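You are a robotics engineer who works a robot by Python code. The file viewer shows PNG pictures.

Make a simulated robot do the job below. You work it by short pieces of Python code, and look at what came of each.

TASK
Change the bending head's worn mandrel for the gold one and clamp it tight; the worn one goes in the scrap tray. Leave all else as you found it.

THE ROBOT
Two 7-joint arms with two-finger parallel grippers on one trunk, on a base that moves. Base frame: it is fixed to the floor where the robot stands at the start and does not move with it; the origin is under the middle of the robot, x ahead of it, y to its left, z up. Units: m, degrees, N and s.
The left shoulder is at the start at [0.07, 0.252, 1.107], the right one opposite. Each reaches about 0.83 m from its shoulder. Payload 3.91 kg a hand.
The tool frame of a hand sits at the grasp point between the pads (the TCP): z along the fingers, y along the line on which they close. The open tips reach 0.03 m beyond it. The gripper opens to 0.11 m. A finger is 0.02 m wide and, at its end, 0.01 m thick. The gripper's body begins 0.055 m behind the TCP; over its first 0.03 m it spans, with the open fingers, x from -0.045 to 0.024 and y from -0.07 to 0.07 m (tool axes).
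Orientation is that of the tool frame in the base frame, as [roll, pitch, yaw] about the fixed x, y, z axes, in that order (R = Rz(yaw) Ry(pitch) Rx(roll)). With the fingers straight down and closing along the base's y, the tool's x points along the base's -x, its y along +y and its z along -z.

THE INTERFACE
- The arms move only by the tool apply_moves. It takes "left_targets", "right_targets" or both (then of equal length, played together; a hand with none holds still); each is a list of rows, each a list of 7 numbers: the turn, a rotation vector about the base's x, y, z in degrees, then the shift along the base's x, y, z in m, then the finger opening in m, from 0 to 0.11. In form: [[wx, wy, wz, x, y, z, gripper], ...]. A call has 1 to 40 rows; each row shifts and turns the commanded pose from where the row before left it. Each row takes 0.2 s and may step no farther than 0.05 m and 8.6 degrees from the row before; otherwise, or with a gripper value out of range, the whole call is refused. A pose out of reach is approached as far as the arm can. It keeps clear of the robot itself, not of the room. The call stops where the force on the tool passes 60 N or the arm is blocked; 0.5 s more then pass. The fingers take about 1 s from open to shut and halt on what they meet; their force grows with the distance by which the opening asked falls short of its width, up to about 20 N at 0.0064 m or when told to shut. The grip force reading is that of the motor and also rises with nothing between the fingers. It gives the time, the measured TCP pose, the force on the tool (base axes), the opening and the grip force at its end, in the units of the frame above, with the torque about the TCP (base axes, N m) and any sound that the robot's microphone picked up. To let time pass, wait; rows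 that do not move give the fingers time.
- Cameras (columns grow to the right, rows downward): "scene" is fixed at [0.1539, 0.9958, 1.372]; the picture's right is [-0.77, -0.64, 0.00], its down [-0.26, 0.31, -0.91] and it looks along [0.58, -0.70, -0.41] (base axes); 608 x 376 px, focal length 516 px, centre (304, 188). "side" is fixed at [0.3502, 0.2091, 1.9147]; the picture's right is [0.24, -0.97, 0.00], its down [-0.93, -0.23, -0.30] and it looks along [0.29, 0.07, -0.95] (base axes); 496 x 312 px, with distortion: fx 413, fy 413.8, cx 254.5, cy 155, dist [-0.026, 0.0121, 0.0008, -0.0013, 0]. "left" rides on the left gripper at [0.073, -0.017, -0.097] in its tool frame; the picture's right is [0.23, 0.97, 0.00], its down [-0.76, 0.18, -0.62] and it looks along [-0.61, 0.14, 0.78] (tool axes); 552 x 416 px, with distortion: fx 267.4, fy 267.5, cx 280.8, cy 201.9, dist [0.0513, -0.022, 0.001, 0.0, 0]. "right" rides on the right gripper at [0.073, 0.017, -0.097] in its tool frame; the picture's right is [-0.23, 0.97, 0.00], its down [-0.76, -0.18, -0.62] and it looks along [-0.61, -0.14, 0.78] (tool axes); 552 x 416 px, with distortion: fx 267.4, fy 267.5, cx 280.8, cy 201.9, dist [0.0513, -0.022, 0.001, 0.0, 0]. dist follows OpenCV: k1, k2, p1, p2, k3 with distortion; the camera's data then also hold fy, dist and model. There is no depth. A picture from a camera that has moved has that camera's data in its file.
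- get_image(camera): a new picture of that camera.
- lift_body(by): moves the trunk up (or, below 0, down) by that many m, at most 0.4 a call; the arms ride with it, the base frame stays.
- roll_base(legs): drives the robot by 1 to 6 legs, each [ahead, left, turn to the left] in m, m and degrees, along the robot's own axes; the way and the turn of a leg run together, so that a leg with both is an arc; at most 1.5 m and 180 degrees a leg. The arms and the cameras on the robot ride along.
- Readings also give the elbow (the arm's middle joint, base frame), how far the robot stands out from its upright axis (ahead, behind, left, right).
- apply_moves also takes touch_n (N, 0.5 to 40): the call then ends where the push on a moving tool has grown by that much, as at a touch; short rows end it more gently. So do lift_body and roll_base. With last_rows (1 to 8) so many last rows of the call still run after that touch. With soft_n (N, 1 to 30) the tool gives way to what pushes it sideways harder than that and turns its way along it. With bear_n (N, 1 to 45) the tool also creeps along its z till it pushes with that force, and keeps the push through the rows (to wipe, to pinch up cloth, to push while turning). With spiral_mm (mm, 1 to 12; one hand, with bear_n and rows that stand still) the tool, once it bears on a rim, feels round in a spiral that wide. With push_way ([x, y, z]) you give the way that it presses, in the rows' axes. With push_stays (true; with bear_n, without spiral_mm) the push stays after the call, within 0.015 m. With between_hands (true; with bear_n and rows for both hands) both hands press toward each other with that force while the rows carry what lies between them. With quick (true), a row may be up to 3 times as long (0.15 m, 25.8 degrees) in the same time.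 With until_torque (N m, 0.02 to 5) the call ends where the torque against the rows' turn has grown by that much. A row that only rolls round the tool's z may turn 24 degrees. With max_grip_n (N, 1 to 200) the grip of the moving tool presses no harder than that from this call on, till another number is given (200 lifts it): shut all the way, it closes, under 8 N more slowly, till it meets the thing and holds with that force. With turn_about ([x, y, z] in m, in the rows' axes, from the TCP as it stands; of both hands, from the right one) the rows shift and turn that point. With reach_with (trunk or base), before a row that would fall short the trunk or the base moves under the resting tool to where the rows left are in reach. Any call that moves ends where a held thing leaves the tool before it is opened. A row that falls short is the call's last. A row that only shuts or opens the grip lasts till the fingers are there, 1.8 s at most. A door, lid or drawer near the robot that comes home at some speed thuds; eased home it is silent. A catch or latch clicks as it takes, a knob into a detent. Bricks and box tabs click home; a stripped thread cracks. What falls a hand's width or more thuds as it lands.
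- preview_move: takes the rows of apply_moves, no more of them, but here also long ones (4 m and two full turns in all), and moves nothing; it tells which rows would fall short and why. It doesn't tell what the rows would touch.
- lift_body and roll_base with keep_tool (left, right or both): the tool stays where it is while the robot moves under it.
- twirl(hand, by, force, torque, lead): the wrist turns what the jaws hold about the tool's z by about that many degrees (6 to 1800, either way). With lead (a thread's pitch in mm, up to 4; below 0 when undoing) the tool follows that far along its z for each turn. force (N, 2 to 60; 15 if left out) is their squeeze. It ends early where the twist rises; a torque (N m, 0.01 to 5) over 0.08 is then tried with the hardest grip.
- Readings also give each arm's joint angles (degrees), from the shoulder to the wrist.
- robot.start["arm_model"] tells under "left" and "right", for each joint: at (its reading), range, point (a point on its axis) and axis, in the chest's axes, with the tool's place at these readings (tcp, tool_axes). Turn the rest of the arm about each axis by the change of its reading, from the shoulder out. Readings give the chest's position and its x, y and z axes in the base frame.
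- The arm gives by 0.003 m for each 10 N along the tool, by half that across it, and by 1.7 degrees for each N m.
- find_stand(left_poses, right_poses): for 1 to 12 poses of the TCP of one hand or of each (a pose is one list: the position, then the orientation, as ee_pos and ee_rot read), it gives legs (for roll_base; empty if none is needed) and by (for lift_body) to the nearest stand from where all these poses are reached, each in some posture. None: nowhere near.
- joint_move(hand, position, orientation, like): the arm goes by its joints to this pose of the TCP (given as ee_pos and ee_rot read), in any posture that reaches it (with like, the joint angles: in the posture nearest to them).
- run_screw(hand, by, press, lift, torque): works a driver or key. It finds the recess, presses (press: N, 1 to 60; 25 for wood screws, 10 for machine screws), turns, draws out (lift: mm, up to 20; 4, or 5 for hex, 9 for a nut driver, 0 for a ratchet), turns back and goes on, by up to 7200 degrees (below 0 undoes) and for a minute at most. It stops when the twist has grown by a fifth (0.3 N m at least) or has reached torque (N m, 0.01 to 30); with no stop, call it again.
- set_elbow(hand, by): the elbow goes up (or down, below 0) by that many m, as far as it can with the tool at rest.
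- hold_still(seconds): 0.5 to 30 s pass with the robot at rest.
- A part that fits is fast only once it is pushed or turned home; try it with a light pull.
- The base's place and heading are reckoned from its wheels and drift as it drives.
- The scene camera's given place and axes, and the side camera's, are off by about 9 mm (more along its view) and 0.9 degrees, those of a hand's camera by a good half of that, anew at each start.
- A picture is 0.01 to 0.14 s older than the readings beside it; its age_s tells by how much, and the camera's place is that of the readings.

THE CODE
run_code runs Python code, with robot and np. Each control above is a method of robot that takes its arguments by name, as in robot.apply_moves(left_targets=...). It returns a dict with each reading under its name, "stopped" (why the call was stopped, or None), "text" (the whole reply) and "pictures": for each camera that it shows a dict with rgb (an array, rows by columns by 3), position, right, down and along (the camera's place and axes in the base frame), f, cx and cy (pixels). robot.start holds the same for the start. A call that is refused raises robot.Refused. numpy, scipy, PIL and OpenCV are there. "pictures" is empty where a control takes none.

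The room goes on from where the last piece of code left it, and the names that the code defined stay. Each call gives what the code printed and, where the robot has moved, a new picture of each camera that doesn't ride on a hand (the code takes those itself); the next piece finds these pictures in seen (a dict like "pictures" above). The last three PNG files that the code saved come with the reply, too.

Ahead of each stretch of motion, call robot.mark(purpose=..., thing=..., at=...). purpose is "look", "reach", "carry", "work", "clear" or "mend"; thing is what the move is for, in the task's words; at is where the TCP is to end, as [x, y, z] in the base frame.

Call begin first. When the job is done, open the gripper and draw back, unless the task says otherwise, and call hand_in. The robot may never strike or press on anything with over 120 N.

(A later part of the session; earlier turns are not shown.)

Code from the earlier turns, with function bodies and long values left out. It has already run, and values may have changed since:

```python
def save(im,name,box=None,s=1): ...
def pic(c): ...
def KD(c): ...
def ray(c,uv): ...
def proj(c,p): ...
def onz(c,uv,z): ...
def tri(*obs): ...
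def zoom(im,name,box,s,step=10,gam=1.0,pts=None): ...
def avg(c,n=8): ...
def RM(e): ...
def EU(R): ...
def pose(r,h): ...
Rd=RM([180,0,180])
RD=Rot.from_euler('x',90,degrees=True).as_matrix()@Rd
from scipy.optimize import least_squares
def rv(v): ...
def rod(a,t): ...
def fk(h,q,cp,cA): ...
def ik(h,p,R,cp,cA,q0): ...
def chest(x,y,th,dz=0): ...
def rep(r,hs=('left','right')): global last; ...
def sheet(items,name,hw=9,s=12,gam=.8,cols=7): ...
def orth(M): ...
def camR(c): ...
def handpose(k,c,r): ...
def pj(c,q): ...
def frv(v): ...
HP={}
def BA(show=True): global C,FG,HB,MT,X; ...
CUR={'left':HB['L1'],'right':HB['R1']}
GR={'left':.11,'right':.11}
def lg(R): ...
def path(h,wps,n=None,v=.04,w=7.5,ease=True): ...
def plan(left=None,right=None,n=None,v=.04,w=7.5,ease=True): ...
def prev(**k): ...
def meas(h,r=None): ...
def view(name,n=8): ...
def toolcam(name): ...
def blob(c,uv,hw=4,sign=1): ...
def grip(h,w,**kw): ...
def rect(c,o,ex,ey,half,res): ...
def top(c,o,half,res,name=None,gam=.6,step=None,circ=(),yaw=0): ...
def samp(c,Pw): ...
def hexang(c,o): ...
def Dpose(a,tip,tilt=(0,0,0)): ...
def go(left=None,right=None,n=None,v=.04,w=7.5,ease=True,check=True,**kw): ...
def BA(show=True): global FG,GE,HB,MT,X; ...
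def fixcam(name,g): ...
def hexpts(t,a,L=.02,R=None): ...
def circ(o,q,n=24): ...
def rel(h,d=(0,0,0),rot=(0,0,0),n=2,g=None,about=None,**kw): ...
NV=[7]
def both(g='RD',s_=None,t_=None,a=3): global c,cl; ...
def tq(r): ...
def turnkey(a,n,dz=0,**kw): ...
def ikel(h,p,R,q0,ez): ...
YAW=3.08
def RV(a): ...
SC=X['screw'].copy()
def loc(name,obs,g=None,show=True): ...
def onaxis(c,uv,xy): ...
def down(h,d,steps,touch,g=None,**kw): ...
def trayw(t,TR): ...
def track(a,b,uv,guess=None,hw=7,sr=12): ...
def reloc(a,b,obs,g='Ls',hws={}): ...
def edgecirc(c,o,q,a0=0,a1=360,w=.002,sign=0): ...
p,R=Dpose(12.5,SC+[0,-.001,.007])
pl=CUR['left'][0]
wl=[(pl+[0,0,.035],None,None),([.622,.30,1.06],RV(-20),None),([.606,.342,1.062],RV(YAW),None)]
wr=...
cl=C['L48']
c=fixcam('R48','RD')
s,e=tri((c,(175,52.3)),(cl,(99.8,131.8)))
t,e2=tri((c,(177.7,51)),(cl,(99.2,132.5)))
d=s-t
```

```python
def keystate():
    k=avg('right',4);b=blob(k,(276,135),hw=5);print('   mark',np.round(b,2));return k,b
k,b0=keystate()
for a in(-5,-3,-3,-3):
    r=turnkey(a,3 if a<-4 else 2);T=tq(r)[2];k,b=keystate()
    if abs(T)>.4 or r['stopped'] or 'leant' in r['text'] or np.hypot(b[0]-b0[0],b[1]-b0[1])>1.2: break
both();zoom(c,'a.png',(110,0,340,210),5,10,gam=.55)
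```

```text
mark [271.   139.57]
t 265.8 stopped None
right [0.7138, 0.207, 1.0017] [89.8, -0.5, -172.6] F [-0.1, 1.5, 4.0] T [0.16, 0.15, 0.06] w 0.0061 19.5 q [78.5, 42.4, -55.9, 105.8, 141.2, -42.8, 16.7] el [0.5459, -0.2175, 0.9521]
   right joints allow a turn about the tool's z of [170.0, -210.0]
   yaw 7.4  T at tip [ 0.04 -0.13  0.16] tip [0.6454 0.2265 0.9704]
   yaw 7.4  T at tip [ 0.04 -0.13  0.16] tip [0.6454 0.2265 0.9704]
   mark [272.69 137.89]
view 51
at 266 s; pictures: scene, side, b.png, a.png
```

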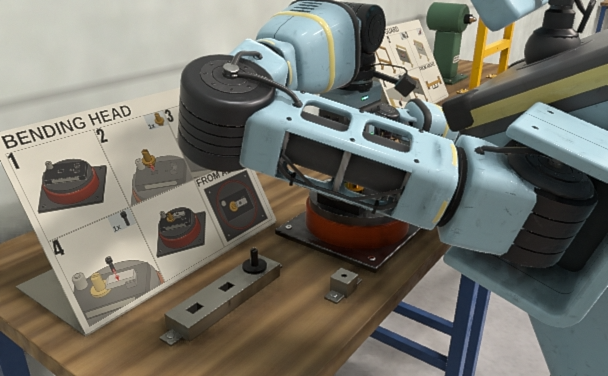

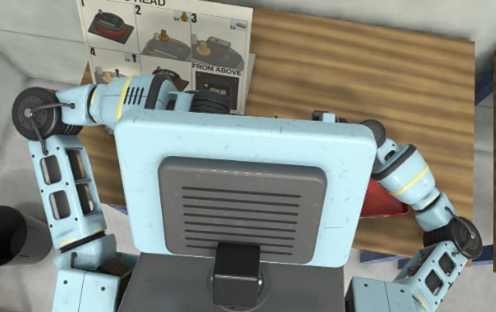

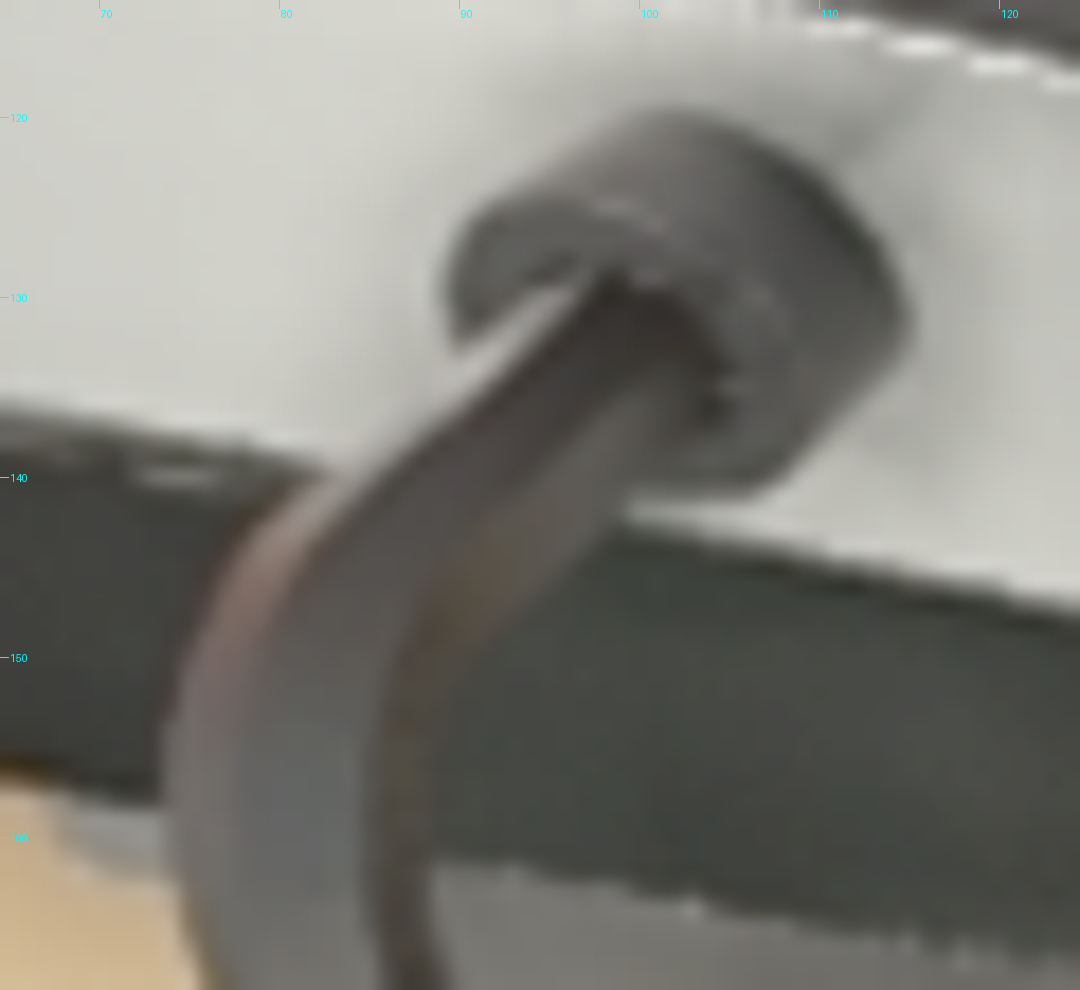

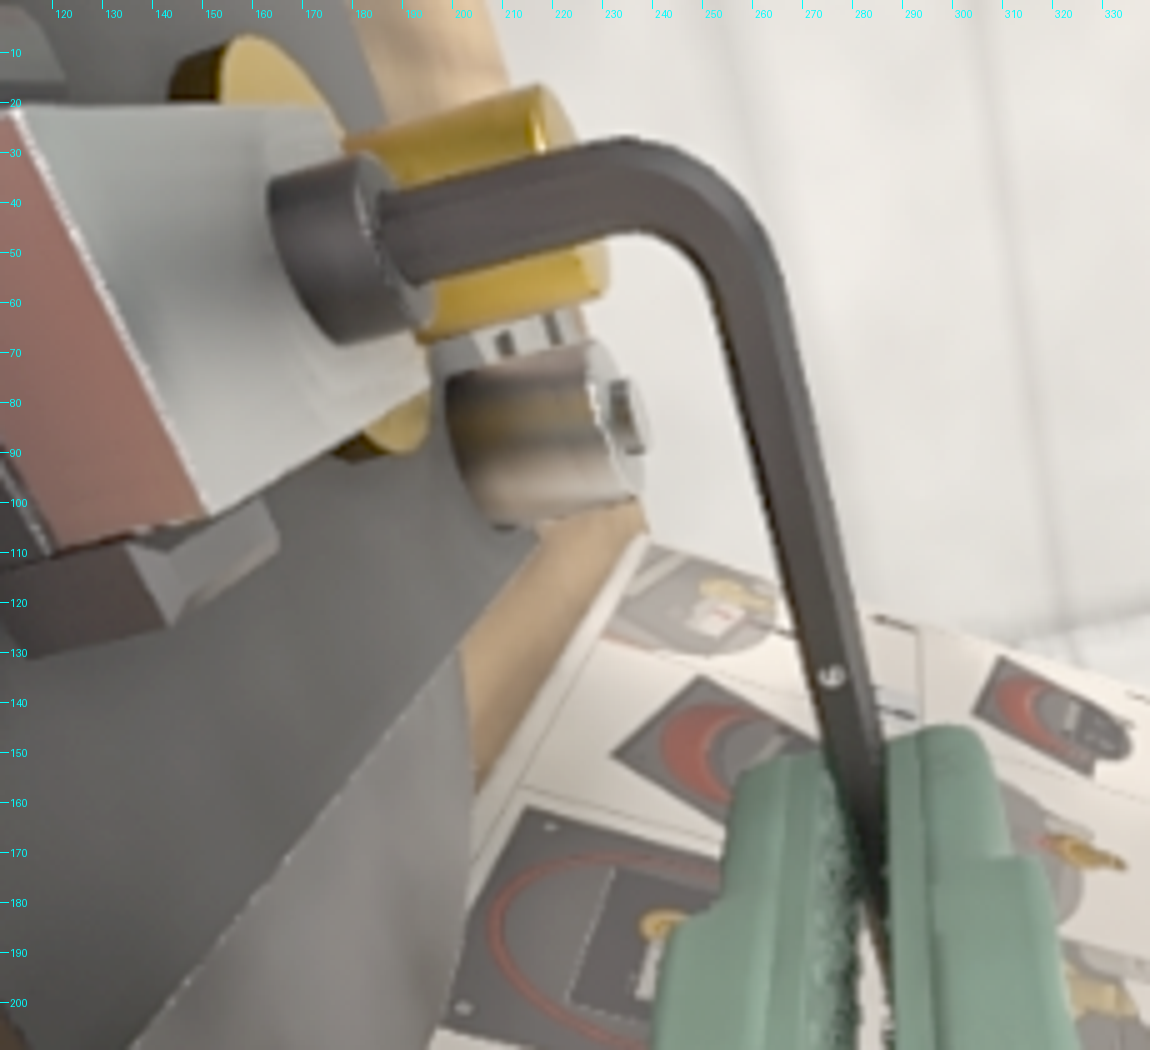

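```python
def keystate():
    k=avg('right',4);b=blob(k,(276,135),hw=3);print('   mark',np.round(b,2));return k,b
k,b0=keystate()
for a in(-4,-3,-3,-3):
    r=turnkey(a,2);T=tq(r)[2];k,b=keystate()
    if abs(T)>.45 or r['stopped'] or 'leant' in r['text'] or np.hypot(b[0]-b0[0],b[1]-b0[1])>.8: break
both();zoom(c,'a.png',(110,0,340,210),5,10,gam=.55)
```

```text
mark [275.78 135.35]
t 266.5 stopped None
right [0.7119, 0.2034, 1.0025] [89.7, 0.0, -176.5] F [-0.3, 4.0, 4.7] T [0.17, 0.17, -0.01] w 0.006 20.2 q [77.3, 44.5, -55.8, 109.3, 139.5, -37.4, 17.8] el [0.5381, -0.2258, 0.9559]
   right joints allow a turn about the tool's z of [170.0, -210.0]
   yaw 3.5  T at tip [-0.07 -0.15  0.25] tip [0.6453 0.2275 0.9706]
   yaw 3.5  T at tip [-0.07 -0.15  0.25] tip [0.6453 0.2275 0.9706]
   mark [275.85 135.59]
t 267.2 stopped None
right [0.7111, 0.2016, 1.0038] [89.7, -0.1, -179.4] F [0.0, 2.8, 4.8] T [0.15, 0.06, -0.01] w 0.006 19.9 q [76.6, 46.0, -56.0, 111.8, 138.2, -33.3, 19.2] el [0.5317, -0.2378, 0.9581]
   right joints allow a turn about the tool's z of [170.0, -210.0]
   yaw 0.6  T at tip [-0.07 -0.25  0.17] tip [0.6458 0.2291 0.9721]
   yaw 0.6  T at tip [-0.07 -0.25  0.17] tip [0.6458 0.2291 0.9721]
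   mark [275.54 136.01]
t 268.1 stopped None
right [0.7084, 0.1974, 1.0016] [89.6, 0.1, 177.5] F [-0.5, 3.3, 6.8] T [0.18, 0.05, 0.03] w 0.006 19.6 q [75.8, 47.7, -56.3, 114.5, 136.7, -29.0, 20.3] el [0.5231, -0.2402, 0.9601]
   right joints allow a turn about the tool's z of [170.0, -210.0]
   yaw -2.5  T at tip [-0.14 -0.4   0.22] tip [0.6447 0.2284 0.9697]
   yaw -2.5  T at tip [-0.14 -0.4   0.22] tip [0.6447 0.2284 0.9697]
   mark [275.68 136.07]
t 268.7 stopped None
right [0.7073, 0.1958, 1.0029] [89.4, 0.2, 174.9] F [-0.9, 5.1, 4.4] T [0.15, 0.04, -0.05] w 0.006 20.1 q [75.7, 49.2, -57.1, 116.6, 135.2, -25.1, 21.8] el [0.5203, -0.2496, 0.9621]
   right joints allow a turn about the tool's z of [170.0, -210.0]
   yaw -5.1  T at tip [-0.16 -0.26  0.24] tip [0.6452 0.2298 0.971 ]
   yaw -5.1  T at tip [-0.16 -0.26  0.24] tip [0.6452 0.2298 0.971 ]
   mark [275.8  136.09]
view 52
at 269 s; pictures: scene, side, b.png, a.png
```

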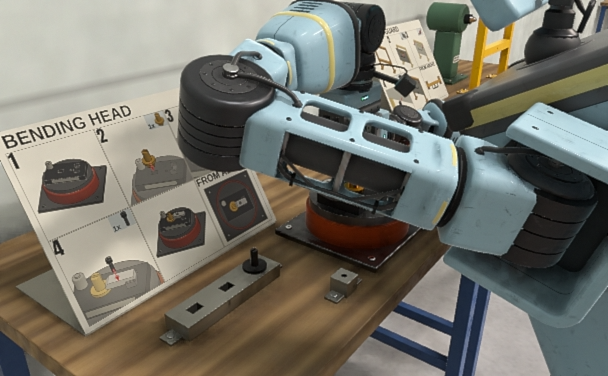

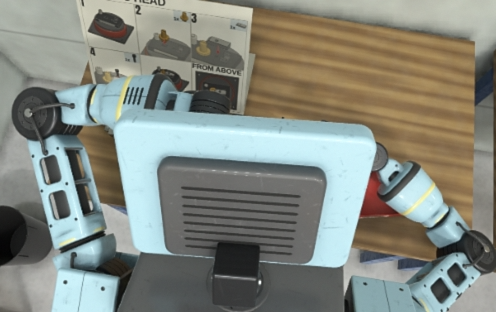

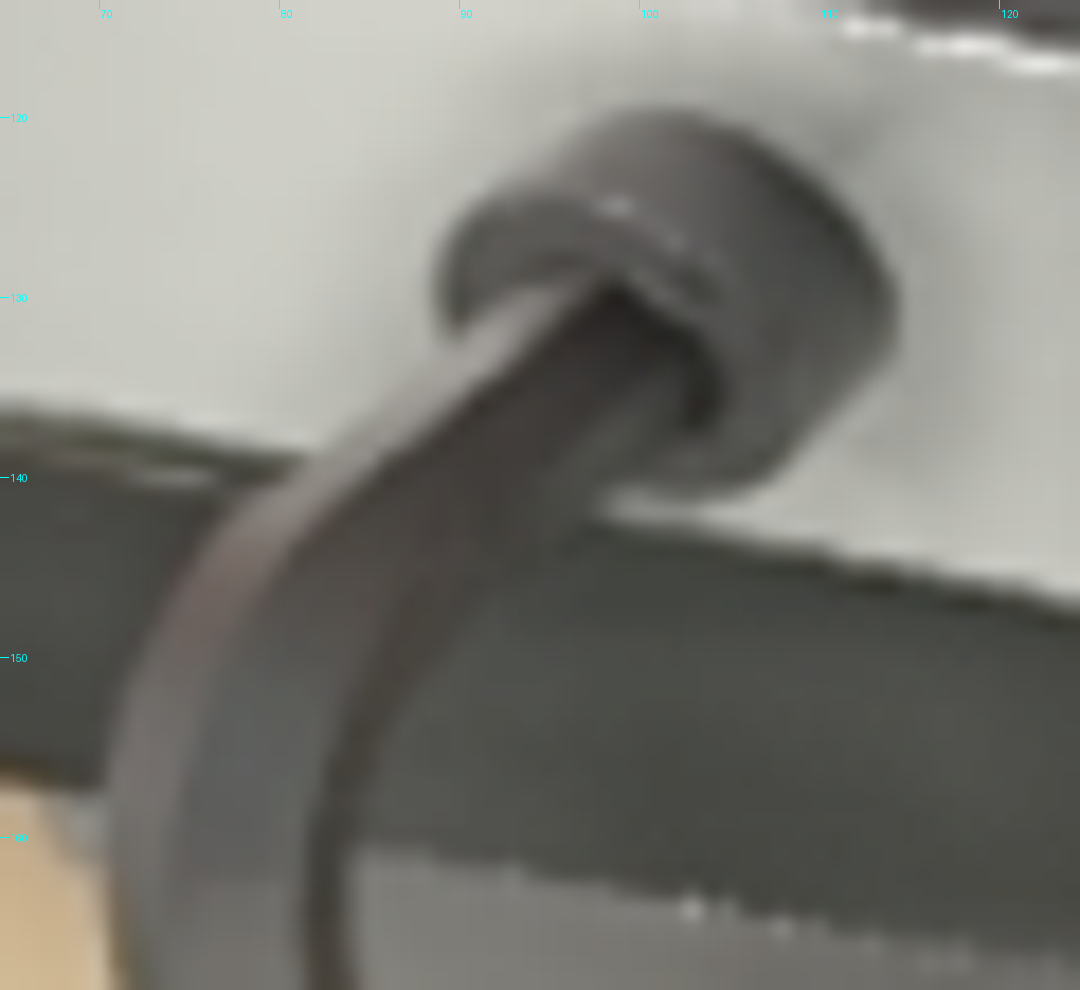

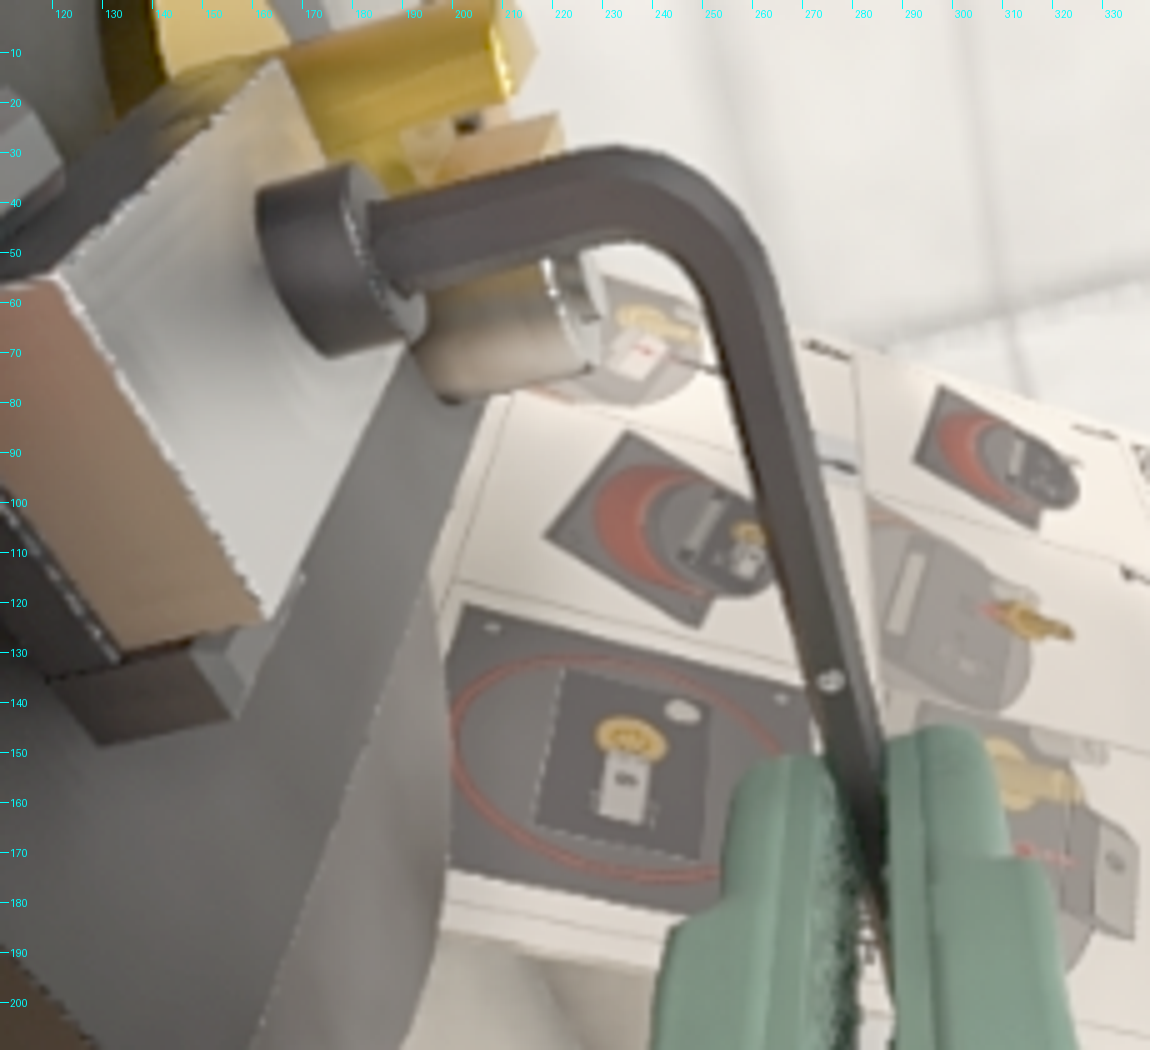

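```python
print(r['text'])
TIP=np.array([.065,-.032,.027]);CUR['right']=meas('right')
k,b0=keystate()
for a in(-4,-4,-4):
    r=turnkey(a,2,dz=.15);T=tq(r)[2];k,b=keystate()
    if abs(T)>.6 or r['stopped'] or 'leant' in r['text'] or np.hypot(b[0]-b0[0],b[1]-b0[1])>1 or r['right_elbow'][2]<.945: break
both();zoom(c,'a.png',(110,0,340,210),5,10,gam=.55)
```

```text
clock: 268.7
left_ee_pos: [0.6066, 0.3428, 1.0606]
left_ee_rot: [179.8, 0.3, -177.3]
left_ft_force: [-0.7, -0.4, 0.3]
left_ft_torque: [0.02, 0.02, 0.01]
left_width: 0.02
left_finger_force: 0.0
left_joint angles: [134.1, 31.2, -80.4, 119.8, 110.0, -98.4, 89.9]
left_elbow: [0.5614, 0.6422, 1.198]
right_ee_pos: [0.7073, 0.1958, 1.0029]
right_ee_rot: [89.4, 0.2, 174.9]
right_ft_force: [-0.9, 5.1, 4.4]
right_ft_torque: [0.15, 0.04, -0.05]
right_width: 0.006
right_finger_force: 20.1
right_joint angles: [75.7, 49.2, -57.1, 116.6, 135.2, -25.1, 21.8]
right_elbow: [0.5203, -0.2496, 0.9621]
right joints allow a turn about the tool's z of: [170.0, -210.0]
trunk travel left (down, up): [-0.378, 0.137]
robot x, y, heading: [0.2374, 0.221, 4.1]
stands out: [0.505, 0.299, 0.465, 0.563]
chest position: [0.2861, 0.2235, 1.1216]
chest axes: [[0.8741, 0.0607, -0.482], [-0.0696, 0.9976, -0.0005], [0.4808, 0.034, 0.8762]]
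   mark [275.79 136.09]
t 269.4 stopped None
right [0.7052, 0.1914, 1.0022] [89.6, 0.2, 170.7] F [0.8, 6.8, 4.5] T [0.19, 0.02, -0.07] w 0.006 20.0 q [76.2, 51.6, -59.3, 120.2, 132.4, -18.5, 24.6] el [0.5151, -0.2585, 0.9705]
   right joints allow a turn about the tool's z of [170.0, -220.0]
   yaw -9.3  T at tip [-0.2  -0.22  0.37] tip [0.6456 0.2288 0.9702]
   yaw -9.3  T at tip [-0.2  -0.22  0.37] tip [0.6456 0.2288 0.9702]
   mark [276.04 136.07]
t 270.4 stopped None
right [0.7039, 0.1861, 1.0035] [89.6, 0.2, 166.6] F [0.5, 6.3, 4.5] T [0.14, 0.04, -0.02] w 0.006 19.6 q [78.1, 54.3, -63.1, 123.6, 129.1, -11.2, 28.2] el [0.511, -0.2712, 0.9825]
   right joints allow a turn about the tool's z of [170.0, -220.0]
   yaw -13.4  T at tip [-0.25 -0.2   0.36] tip [0.6471 0.2276 0.9715]
   yaw -13.4  T at tip [-0.25 -0.2   0.36] tip [0.6471 0.2276 0.9715]
   mark [275.58 135.88]
t 271.1 stopped None
right [0.7005, 0.1822, 1.0031] [89.7, 0.1, 162.6] F [1.3, 7.6, 5.3] T [0.14, -0.09, -0.05] w 0.006 19.9 q [83.8, 56.9, -71.2, 126.6, 126.2, -2.9, 32.4] el [0.5155, -0.2757, 1.0034]
   right joints allow a turn about the tool's z of [170.0, -230.0]
   yaw -17.4  T at tip [-0.34 -0.33  0.42] tip [0.6467 0.2275 0.9711]
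   yaw -17.4  T at tip [-0.34 -0.33  0.42] tip [0.6467 0.2275 0.9711]
   mark [275.9  136.05]
view 53
at 271 s; pictures: scene, side, b.png, a.png
```

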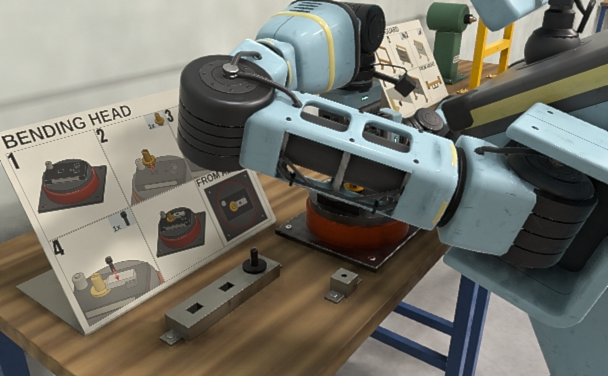

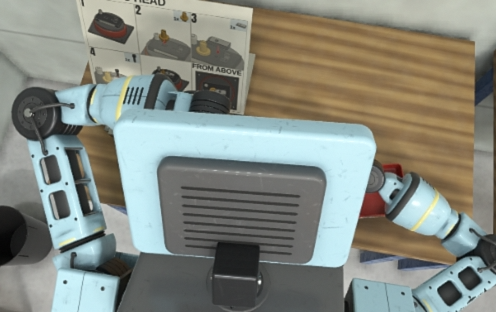

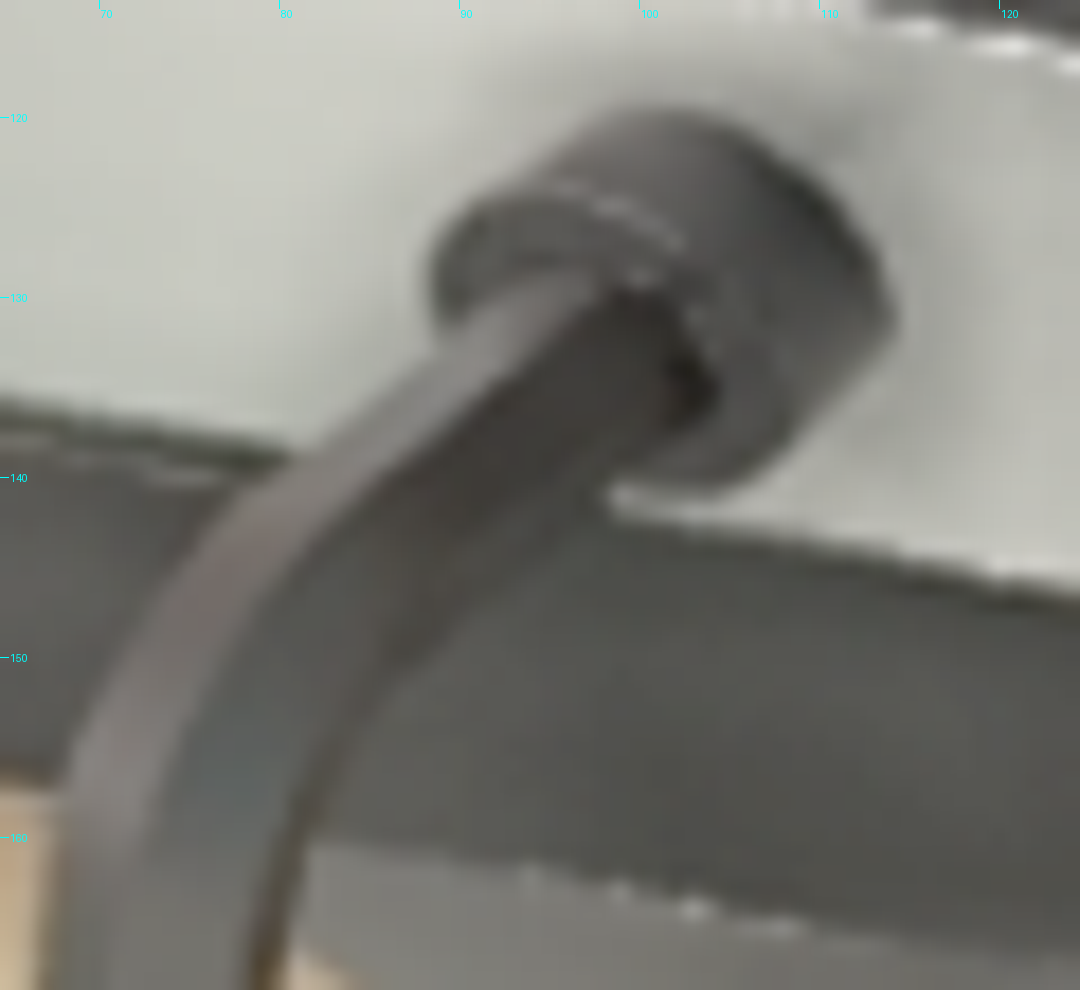

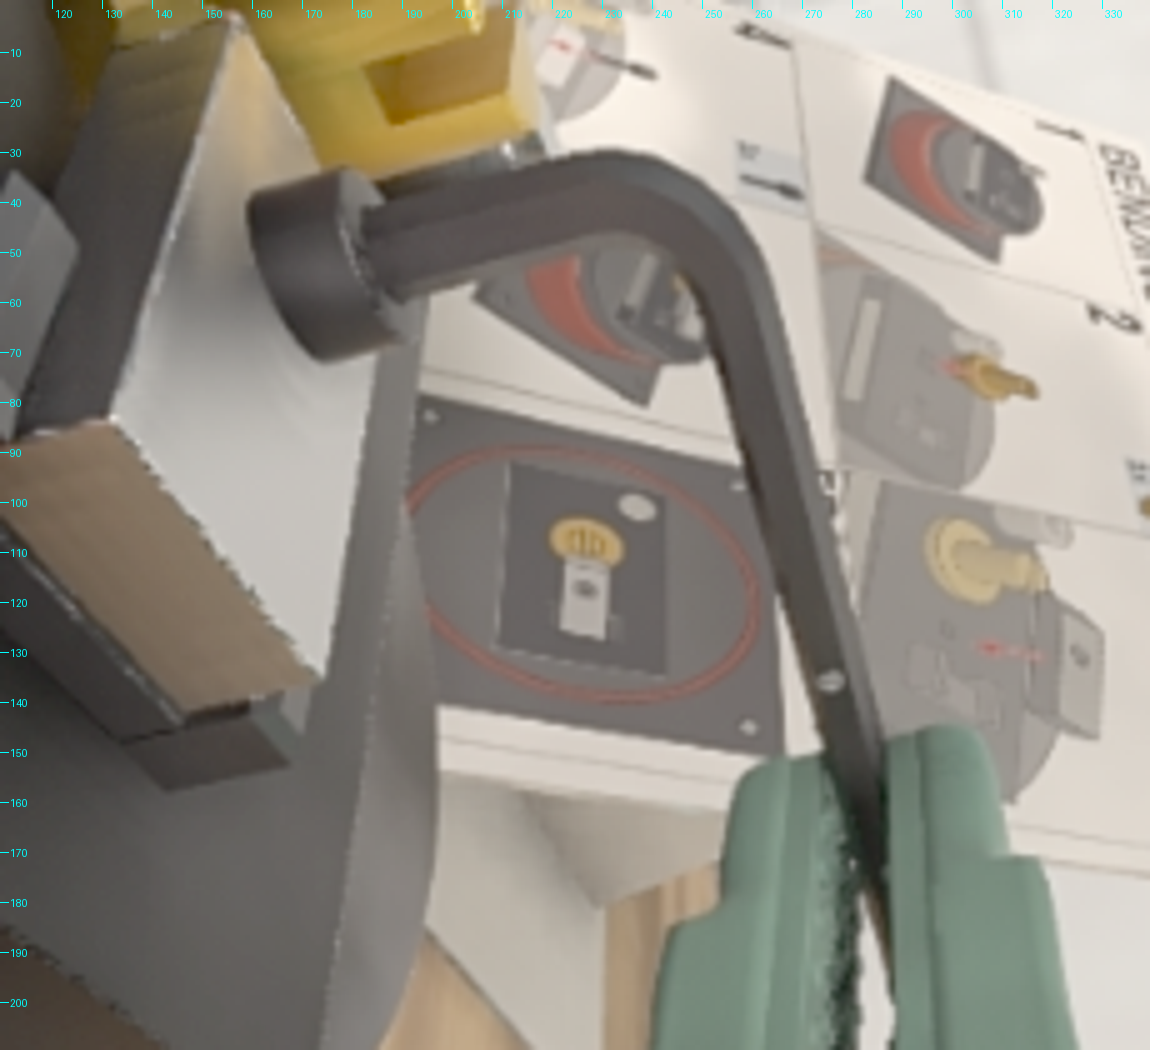

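```python
k,b0=keystate()
for a in(-5,-5,-4,-4):
    r=turnkey(a,3,dz=.15);T=tq(r)[2];k,b=keystate()
    if abs(T)>.9 or r['stopped'] or 'leant' in r['text'] or 'short' in r['text'] or np.hypot(b[0]-b0[0],b[1]-b0[1])>1 or r['right_elbow'][2]<.945 or r['right_joint angles'][3]>140: break
both();zoom(c,'a.png',(110,0,340,210),5,10,gam=.55)
```

```text
mark [275.89 136.04]
t 272.0 stopped None
right [0.6968, 0.1781, 1.0032] [89.8, 0.4, 157.4] F [1.5, 7.8, 3.2] T [0.13, -0.03, -0.04] w 0.006 19.9 q [95.2, 59.6, -85.8, 130.5, 128.9, 9.1, 31.5] el [0.5171, -0.2878, 1.0405]
   right joints allow a turn about the tool's z of [170.0, -240.0]
   yaw -22.6  T at tip [-0.28 -0.14  0.42] tip [0.6474 0.228  0.9708]
   yaw -22.6  T at tip [-0.28 -0.14  0.42] tip [0.6474 0.228  0.9708]
   mark [275.53 135.88]
t 273.0 stopped None
right [0.6918, 0.1759, 1.0034] [89.7, 0.2, 152.9] F [1.4, 9.2, 3.5] T [0.11, -0.03, 0.02] w 0.006 19.7 q [101.2, 60.1, -93.9, 133.9, 135.5, 18.2, 25.6] el [0.52, -0.2869, 1.0533]
   right joints allow a turn about the tool's z of [180.0, -230.0]
   yaw -27.1  T at tip [-0.37 -0.14  0.51] tip [0.6464 0.2296 0.9713]
   yaw -27.1  T at tip [-0.37 -0.14  0.51] tip [0.6464 0.2296 0.9713]
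   mark [275.49 135.69]
t 273.9 stopped None
right [0.6888, 0.1731, 1.0035] [89.7, 0.4, 148.6] F [4.2, 8.7, 5.1] T [0.12, -0.06, -0.01] w 0.006 20.6 q [103.6, 60.1, -97.8, 136.8, 140.2, 25.7, 20.5] el [0.5233, -0.2872, 1.0553]
   right joints allow a turn about the tool's z of [180.0, -220.0]
   yaw -31.4  T at tip [-0.45 -0.13  0.59] tip [0.6477 0.23   0.9712]
   yaw -31.4  T at tip [-0.45 -0.13  0.59] tip [0.6477 0.23   0.9712]
   mark [275.96 135.78]
t 274.9 stopped stopped in row 3 (right hand): the held thing left the tool; the commanded pose is now the measured one
right [0.6838, 0.1655, 1.003] [90.1, 0.1, 144.6] F [0.6, 0.1, 0.2] T [-0.01, 0.03, -0.04] w 0.0001 14.9 q [104.5, 60.4, -100.0, 139.8, 143.7, 32.2, 16.5] el [0.5214, -0.2891, 1.06]
   right joints allow a turn about the tool's z of [180.0, -220.0]
   stopped in row 3 (right hand) the held thing left the tool; the commanded pose is now the measured one
   yaw -35.4  T at tip [-0.03  0.04 -0.  ] tip [0.6465 0.2251 0.9708]
   yaw -35.4  T at tip [-0.03  0.04 -0.  ] tip [0.6465 0.2251 0.9708]
   mark [278.2  134.46]
view 54
at 276 s; pictures: scene, side, b.png, a.png
```

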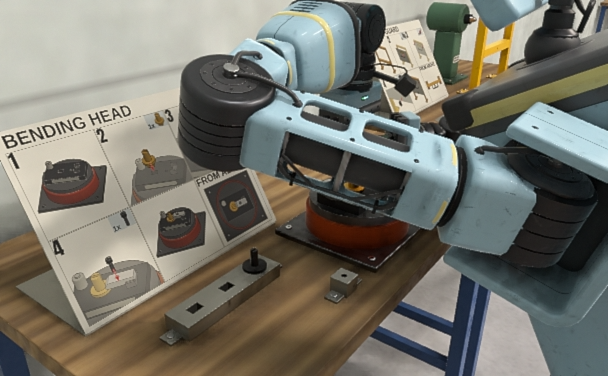

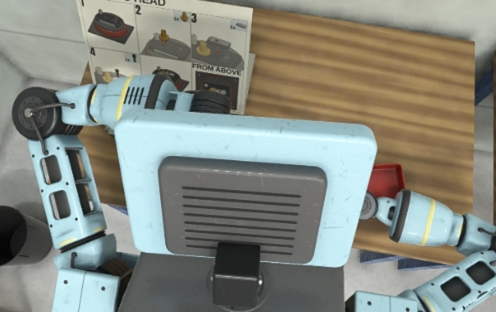

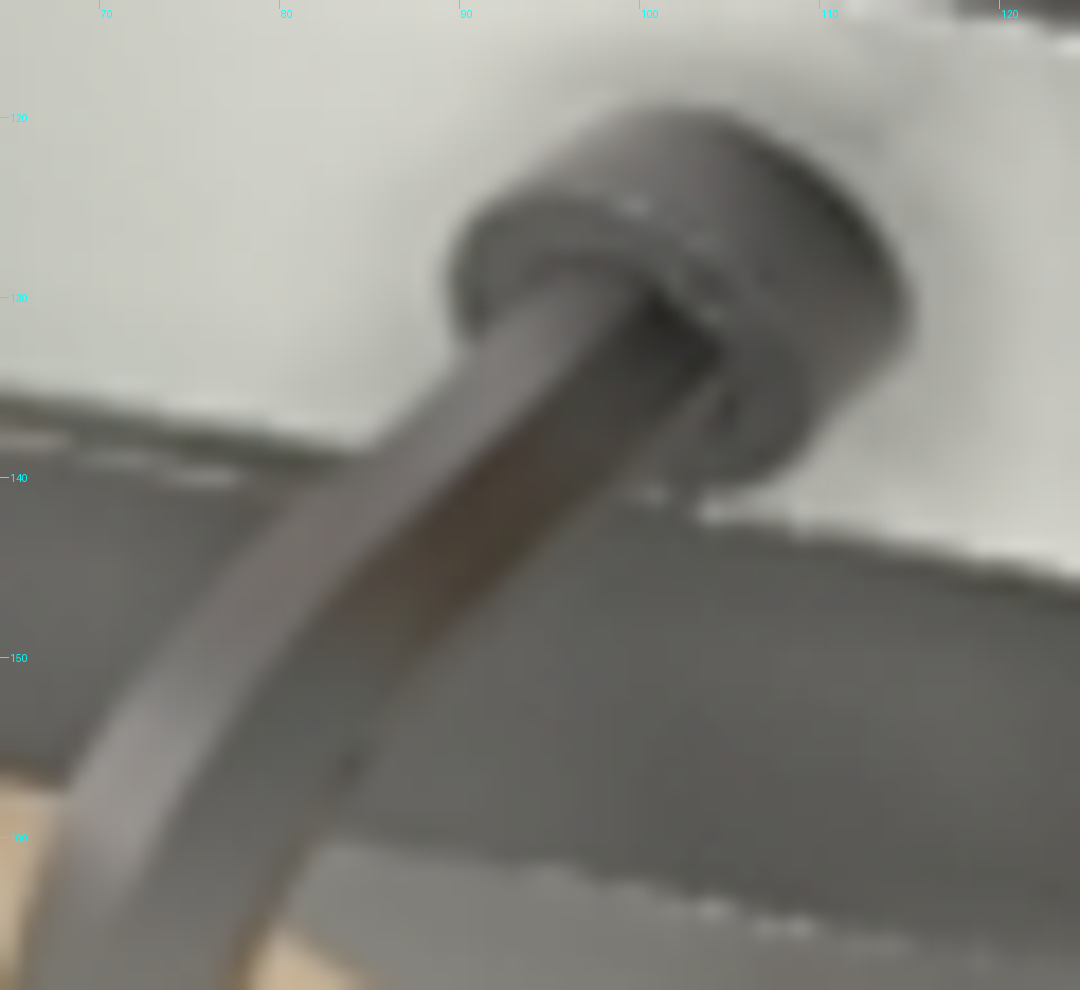

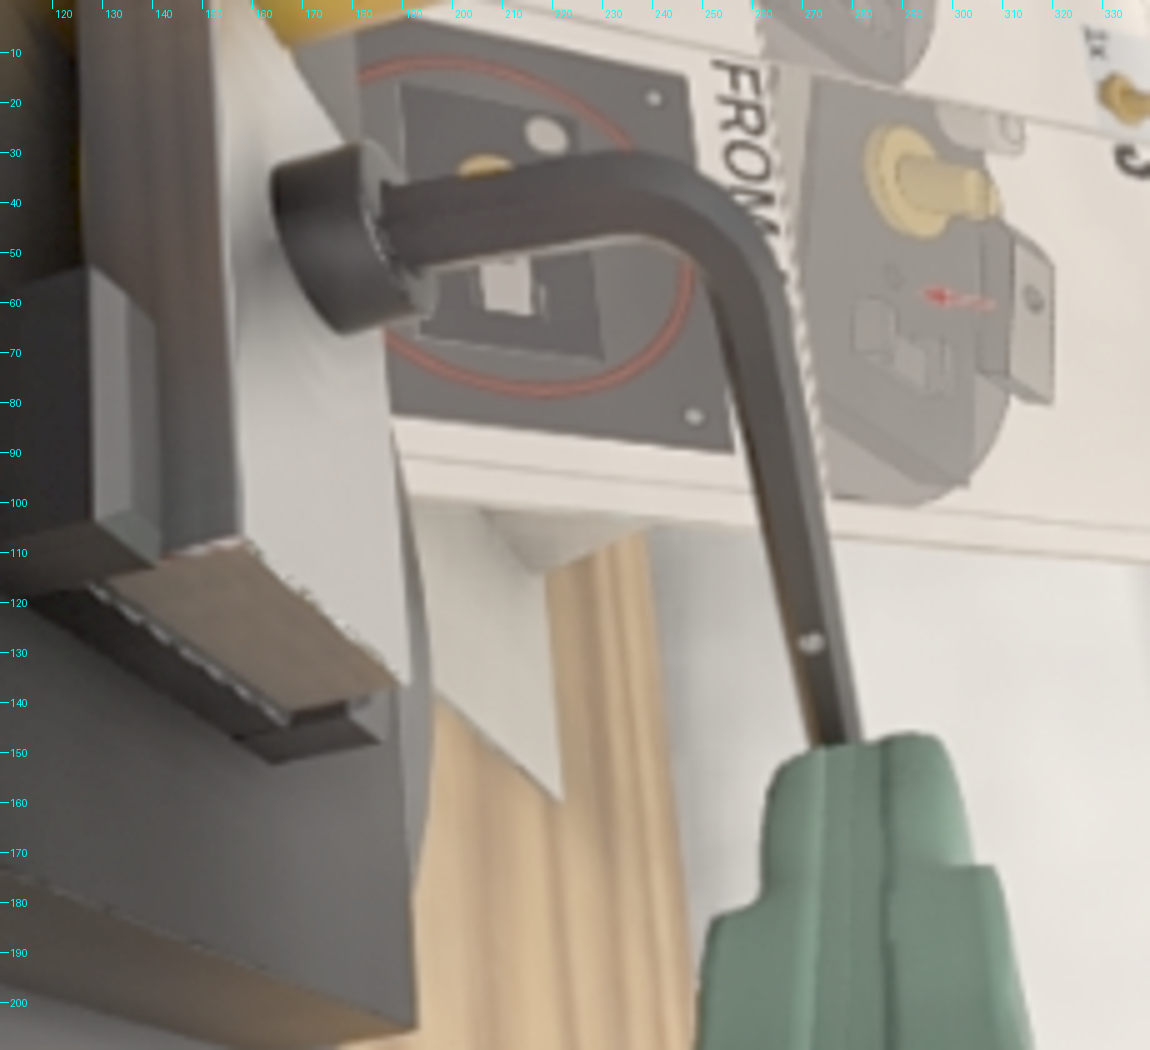

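```python
print(r['text'][-400:])
zoom(cl,'b.png',(0,110,140,270),7,10,gam=.6)
cR=fixcam('R54','RD');pR,RR=HP['R54'];print(pR,EU(RR))
tc=toolcam('R54')
s=onz(tc,(190.3,45),.0285);print('socket in tool',s)
for z in(.028,.030,.032,.034,.036): m=onz(tc,(271.7,128),z);print(z,m,np.linalg.norm(m-s))
t5=toolcam('R5');m0=onz(t5,(275.9,135.5),.0245);s0=onz(t5,(189,47.5),.0275);print(m0,s0,np.linalg.norm(m0-s0))
```

```text
the tool's z of: [180.0, -220.0]
trunk travel left (down, up): [-0.377, 0.138]
robot x, y, heading: [0.2374, 0.2209, 4.1]
stands out: [0.47, 0.299, 0.465, 0.593]
chest position: [0.2867, 0.2233, 1.1216]
chest axes: [[0.8738, 0.0606, -0.4824], [-0.0694, 0.9976, -0.0004], [0.4812, 0.0338, 0.8759]]
stopped in row 3 (right hand): the held thing left the tool; the commanded pose is now the measured one
[0.6835 0.1648 1.0032] [ 89.9733   0.121  144.6662]
socket in tool [ 0.0656 -0.0262  0.0285]
0.028 [ 0.0229 -0.0014  0.028 ] 0.049373713405603786
0.03 [ 0.0221 -0.0017  0.03  ] 0.049970671833237064
0.032 [ 0.0212 -0.002   0.032 ] 0.05065449053865528
0.034 [ 0.0204 -0.0023  0.034 ] 0.05142170436941618
0.036 [ 0.0196 -0.0026  0.036 ] 0.052268641163127884
[0.02   0.0001 0.0245] [ 0.0649 -0.0268  0.0275] 0.052500097627509915
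at 276 s; pictures: b.png
```

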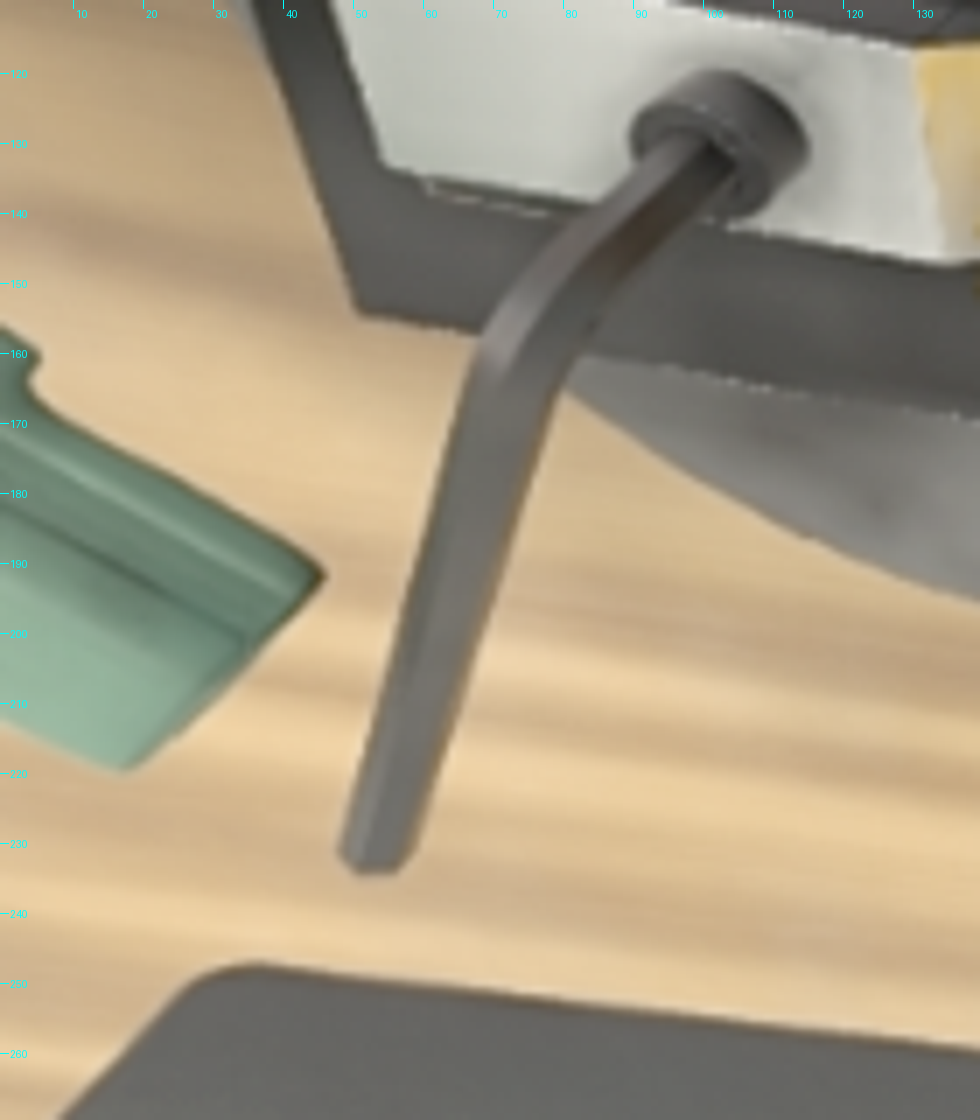

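```python
def keyR(x): return rv([0,0,x[0]])@rv([x[1],x[2],0])
def kp(x,q): return SC+keyR(x)@np.array(q)
off=SC-(pR+RR@s);cR=dict(C['R54'],position=pR+off+RR@MT['R'][0],right=(RR@MT['R'][1])[:,0],down=(RR@MT['R'][1])[:,1],along=(RR@MT['R'][1])[:,2]);print(off)
def f(x):
    a=proj(cl,kp(x,[.0925,0,.0268]));b=proj(cl,kp(x,[.015,0,.0268]));n=np.array([-(a-b)[1],(a-b)[0]]);n/=np.linalg.norm(n)
    return np.r_[a-(53.2,230.5),(np.array([72.3,168])-a)@n,proj(cR,kp(x,[.045,-.003,.0268]))-(271.7,128)]
so=least_squares(f,[-22,0,3]);print(so.x,so.fun)
KX=so.x;print(kp(KX,[.058,0,.0268]))
Rg=rv([0,0,KX[0]])@rv([KX[1]*.7,KX[2]*.7,0])@RD;pg=kp(KX,[.06,0,.0268])-Rg@[0,0,.0245]-off
print(pg,pg-pR)
```

```text
[-0.0008  0.     -0.0024]
[-21.4729   0.0545   4.1089] [-0.1034  0.1824 -0.0043 -0.3489 -0.0988]
[0.7013 0.2041 0.9971]
[0.695  0.1805 0.9993] [ 0.0115  0.0157 -0.0039]
at 276 s; pictures: none, as the robot has not moved
```

```python
CUR['right']=(pR,RR);GR['right']=0
Rg=rv([0,0,KX[0]])@rv([0,2,0])@RD;pg=kp([KX[0],0,2],[.06,0,.0268])-Rg@[0,0,.0255]-off
robot.mark(purpose='mend',thing='hex key',at=list(pg))
r=grip('right',.022)
r=go(right=[(pg,Rg,None)],v=.008,w=5)
both();zoom(c,'a.png',(110,0,340,210),5,10,gam=.55);zoom(cl,'b.png',(0,110,140,270),7,10,gam=.6)
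```

```text
t 276.4 stopped None
right [0.684, 0.1654, 1.0032] [90.0, 0.1, 144.6] F [0.4, -0.1, 0.3] T [0.0, 0.01, -0.01] w 0.0219 0.1 q [104.5, 60.4, -100.0, 139.8, 143.7, 32.2, 16.5] el [0.5232, -0.2889, 1.06]
   left_mean force [-0.01, -0.15, 0.19]
   right_mean force [0.36, -0.13, 0.16]
   right joints allow a turn about the tool's z of [180.0, -220.0]
t 277.9 stopped None
right [0.6935, 0.1793, 1.0014] [90.0, -2.0, 158.7] F [-0.1, -0.5, -1.4] T [-0.01, 0.0, -0.01] w 0.0219 0.0 q [93.6, 59.3, -84.2, 130.3, 128.7, 7.4, 33.5] el [0.5166, -0.2834, 1.0328]
   right joints allow a turn about the tool's z of [170.0, -240.0]
  off [-0.6 -0.3  0.1] [-0.02 -0.02  0.21]
view 55
at 278 s; pictures: scene, side, a.png, b.png
```

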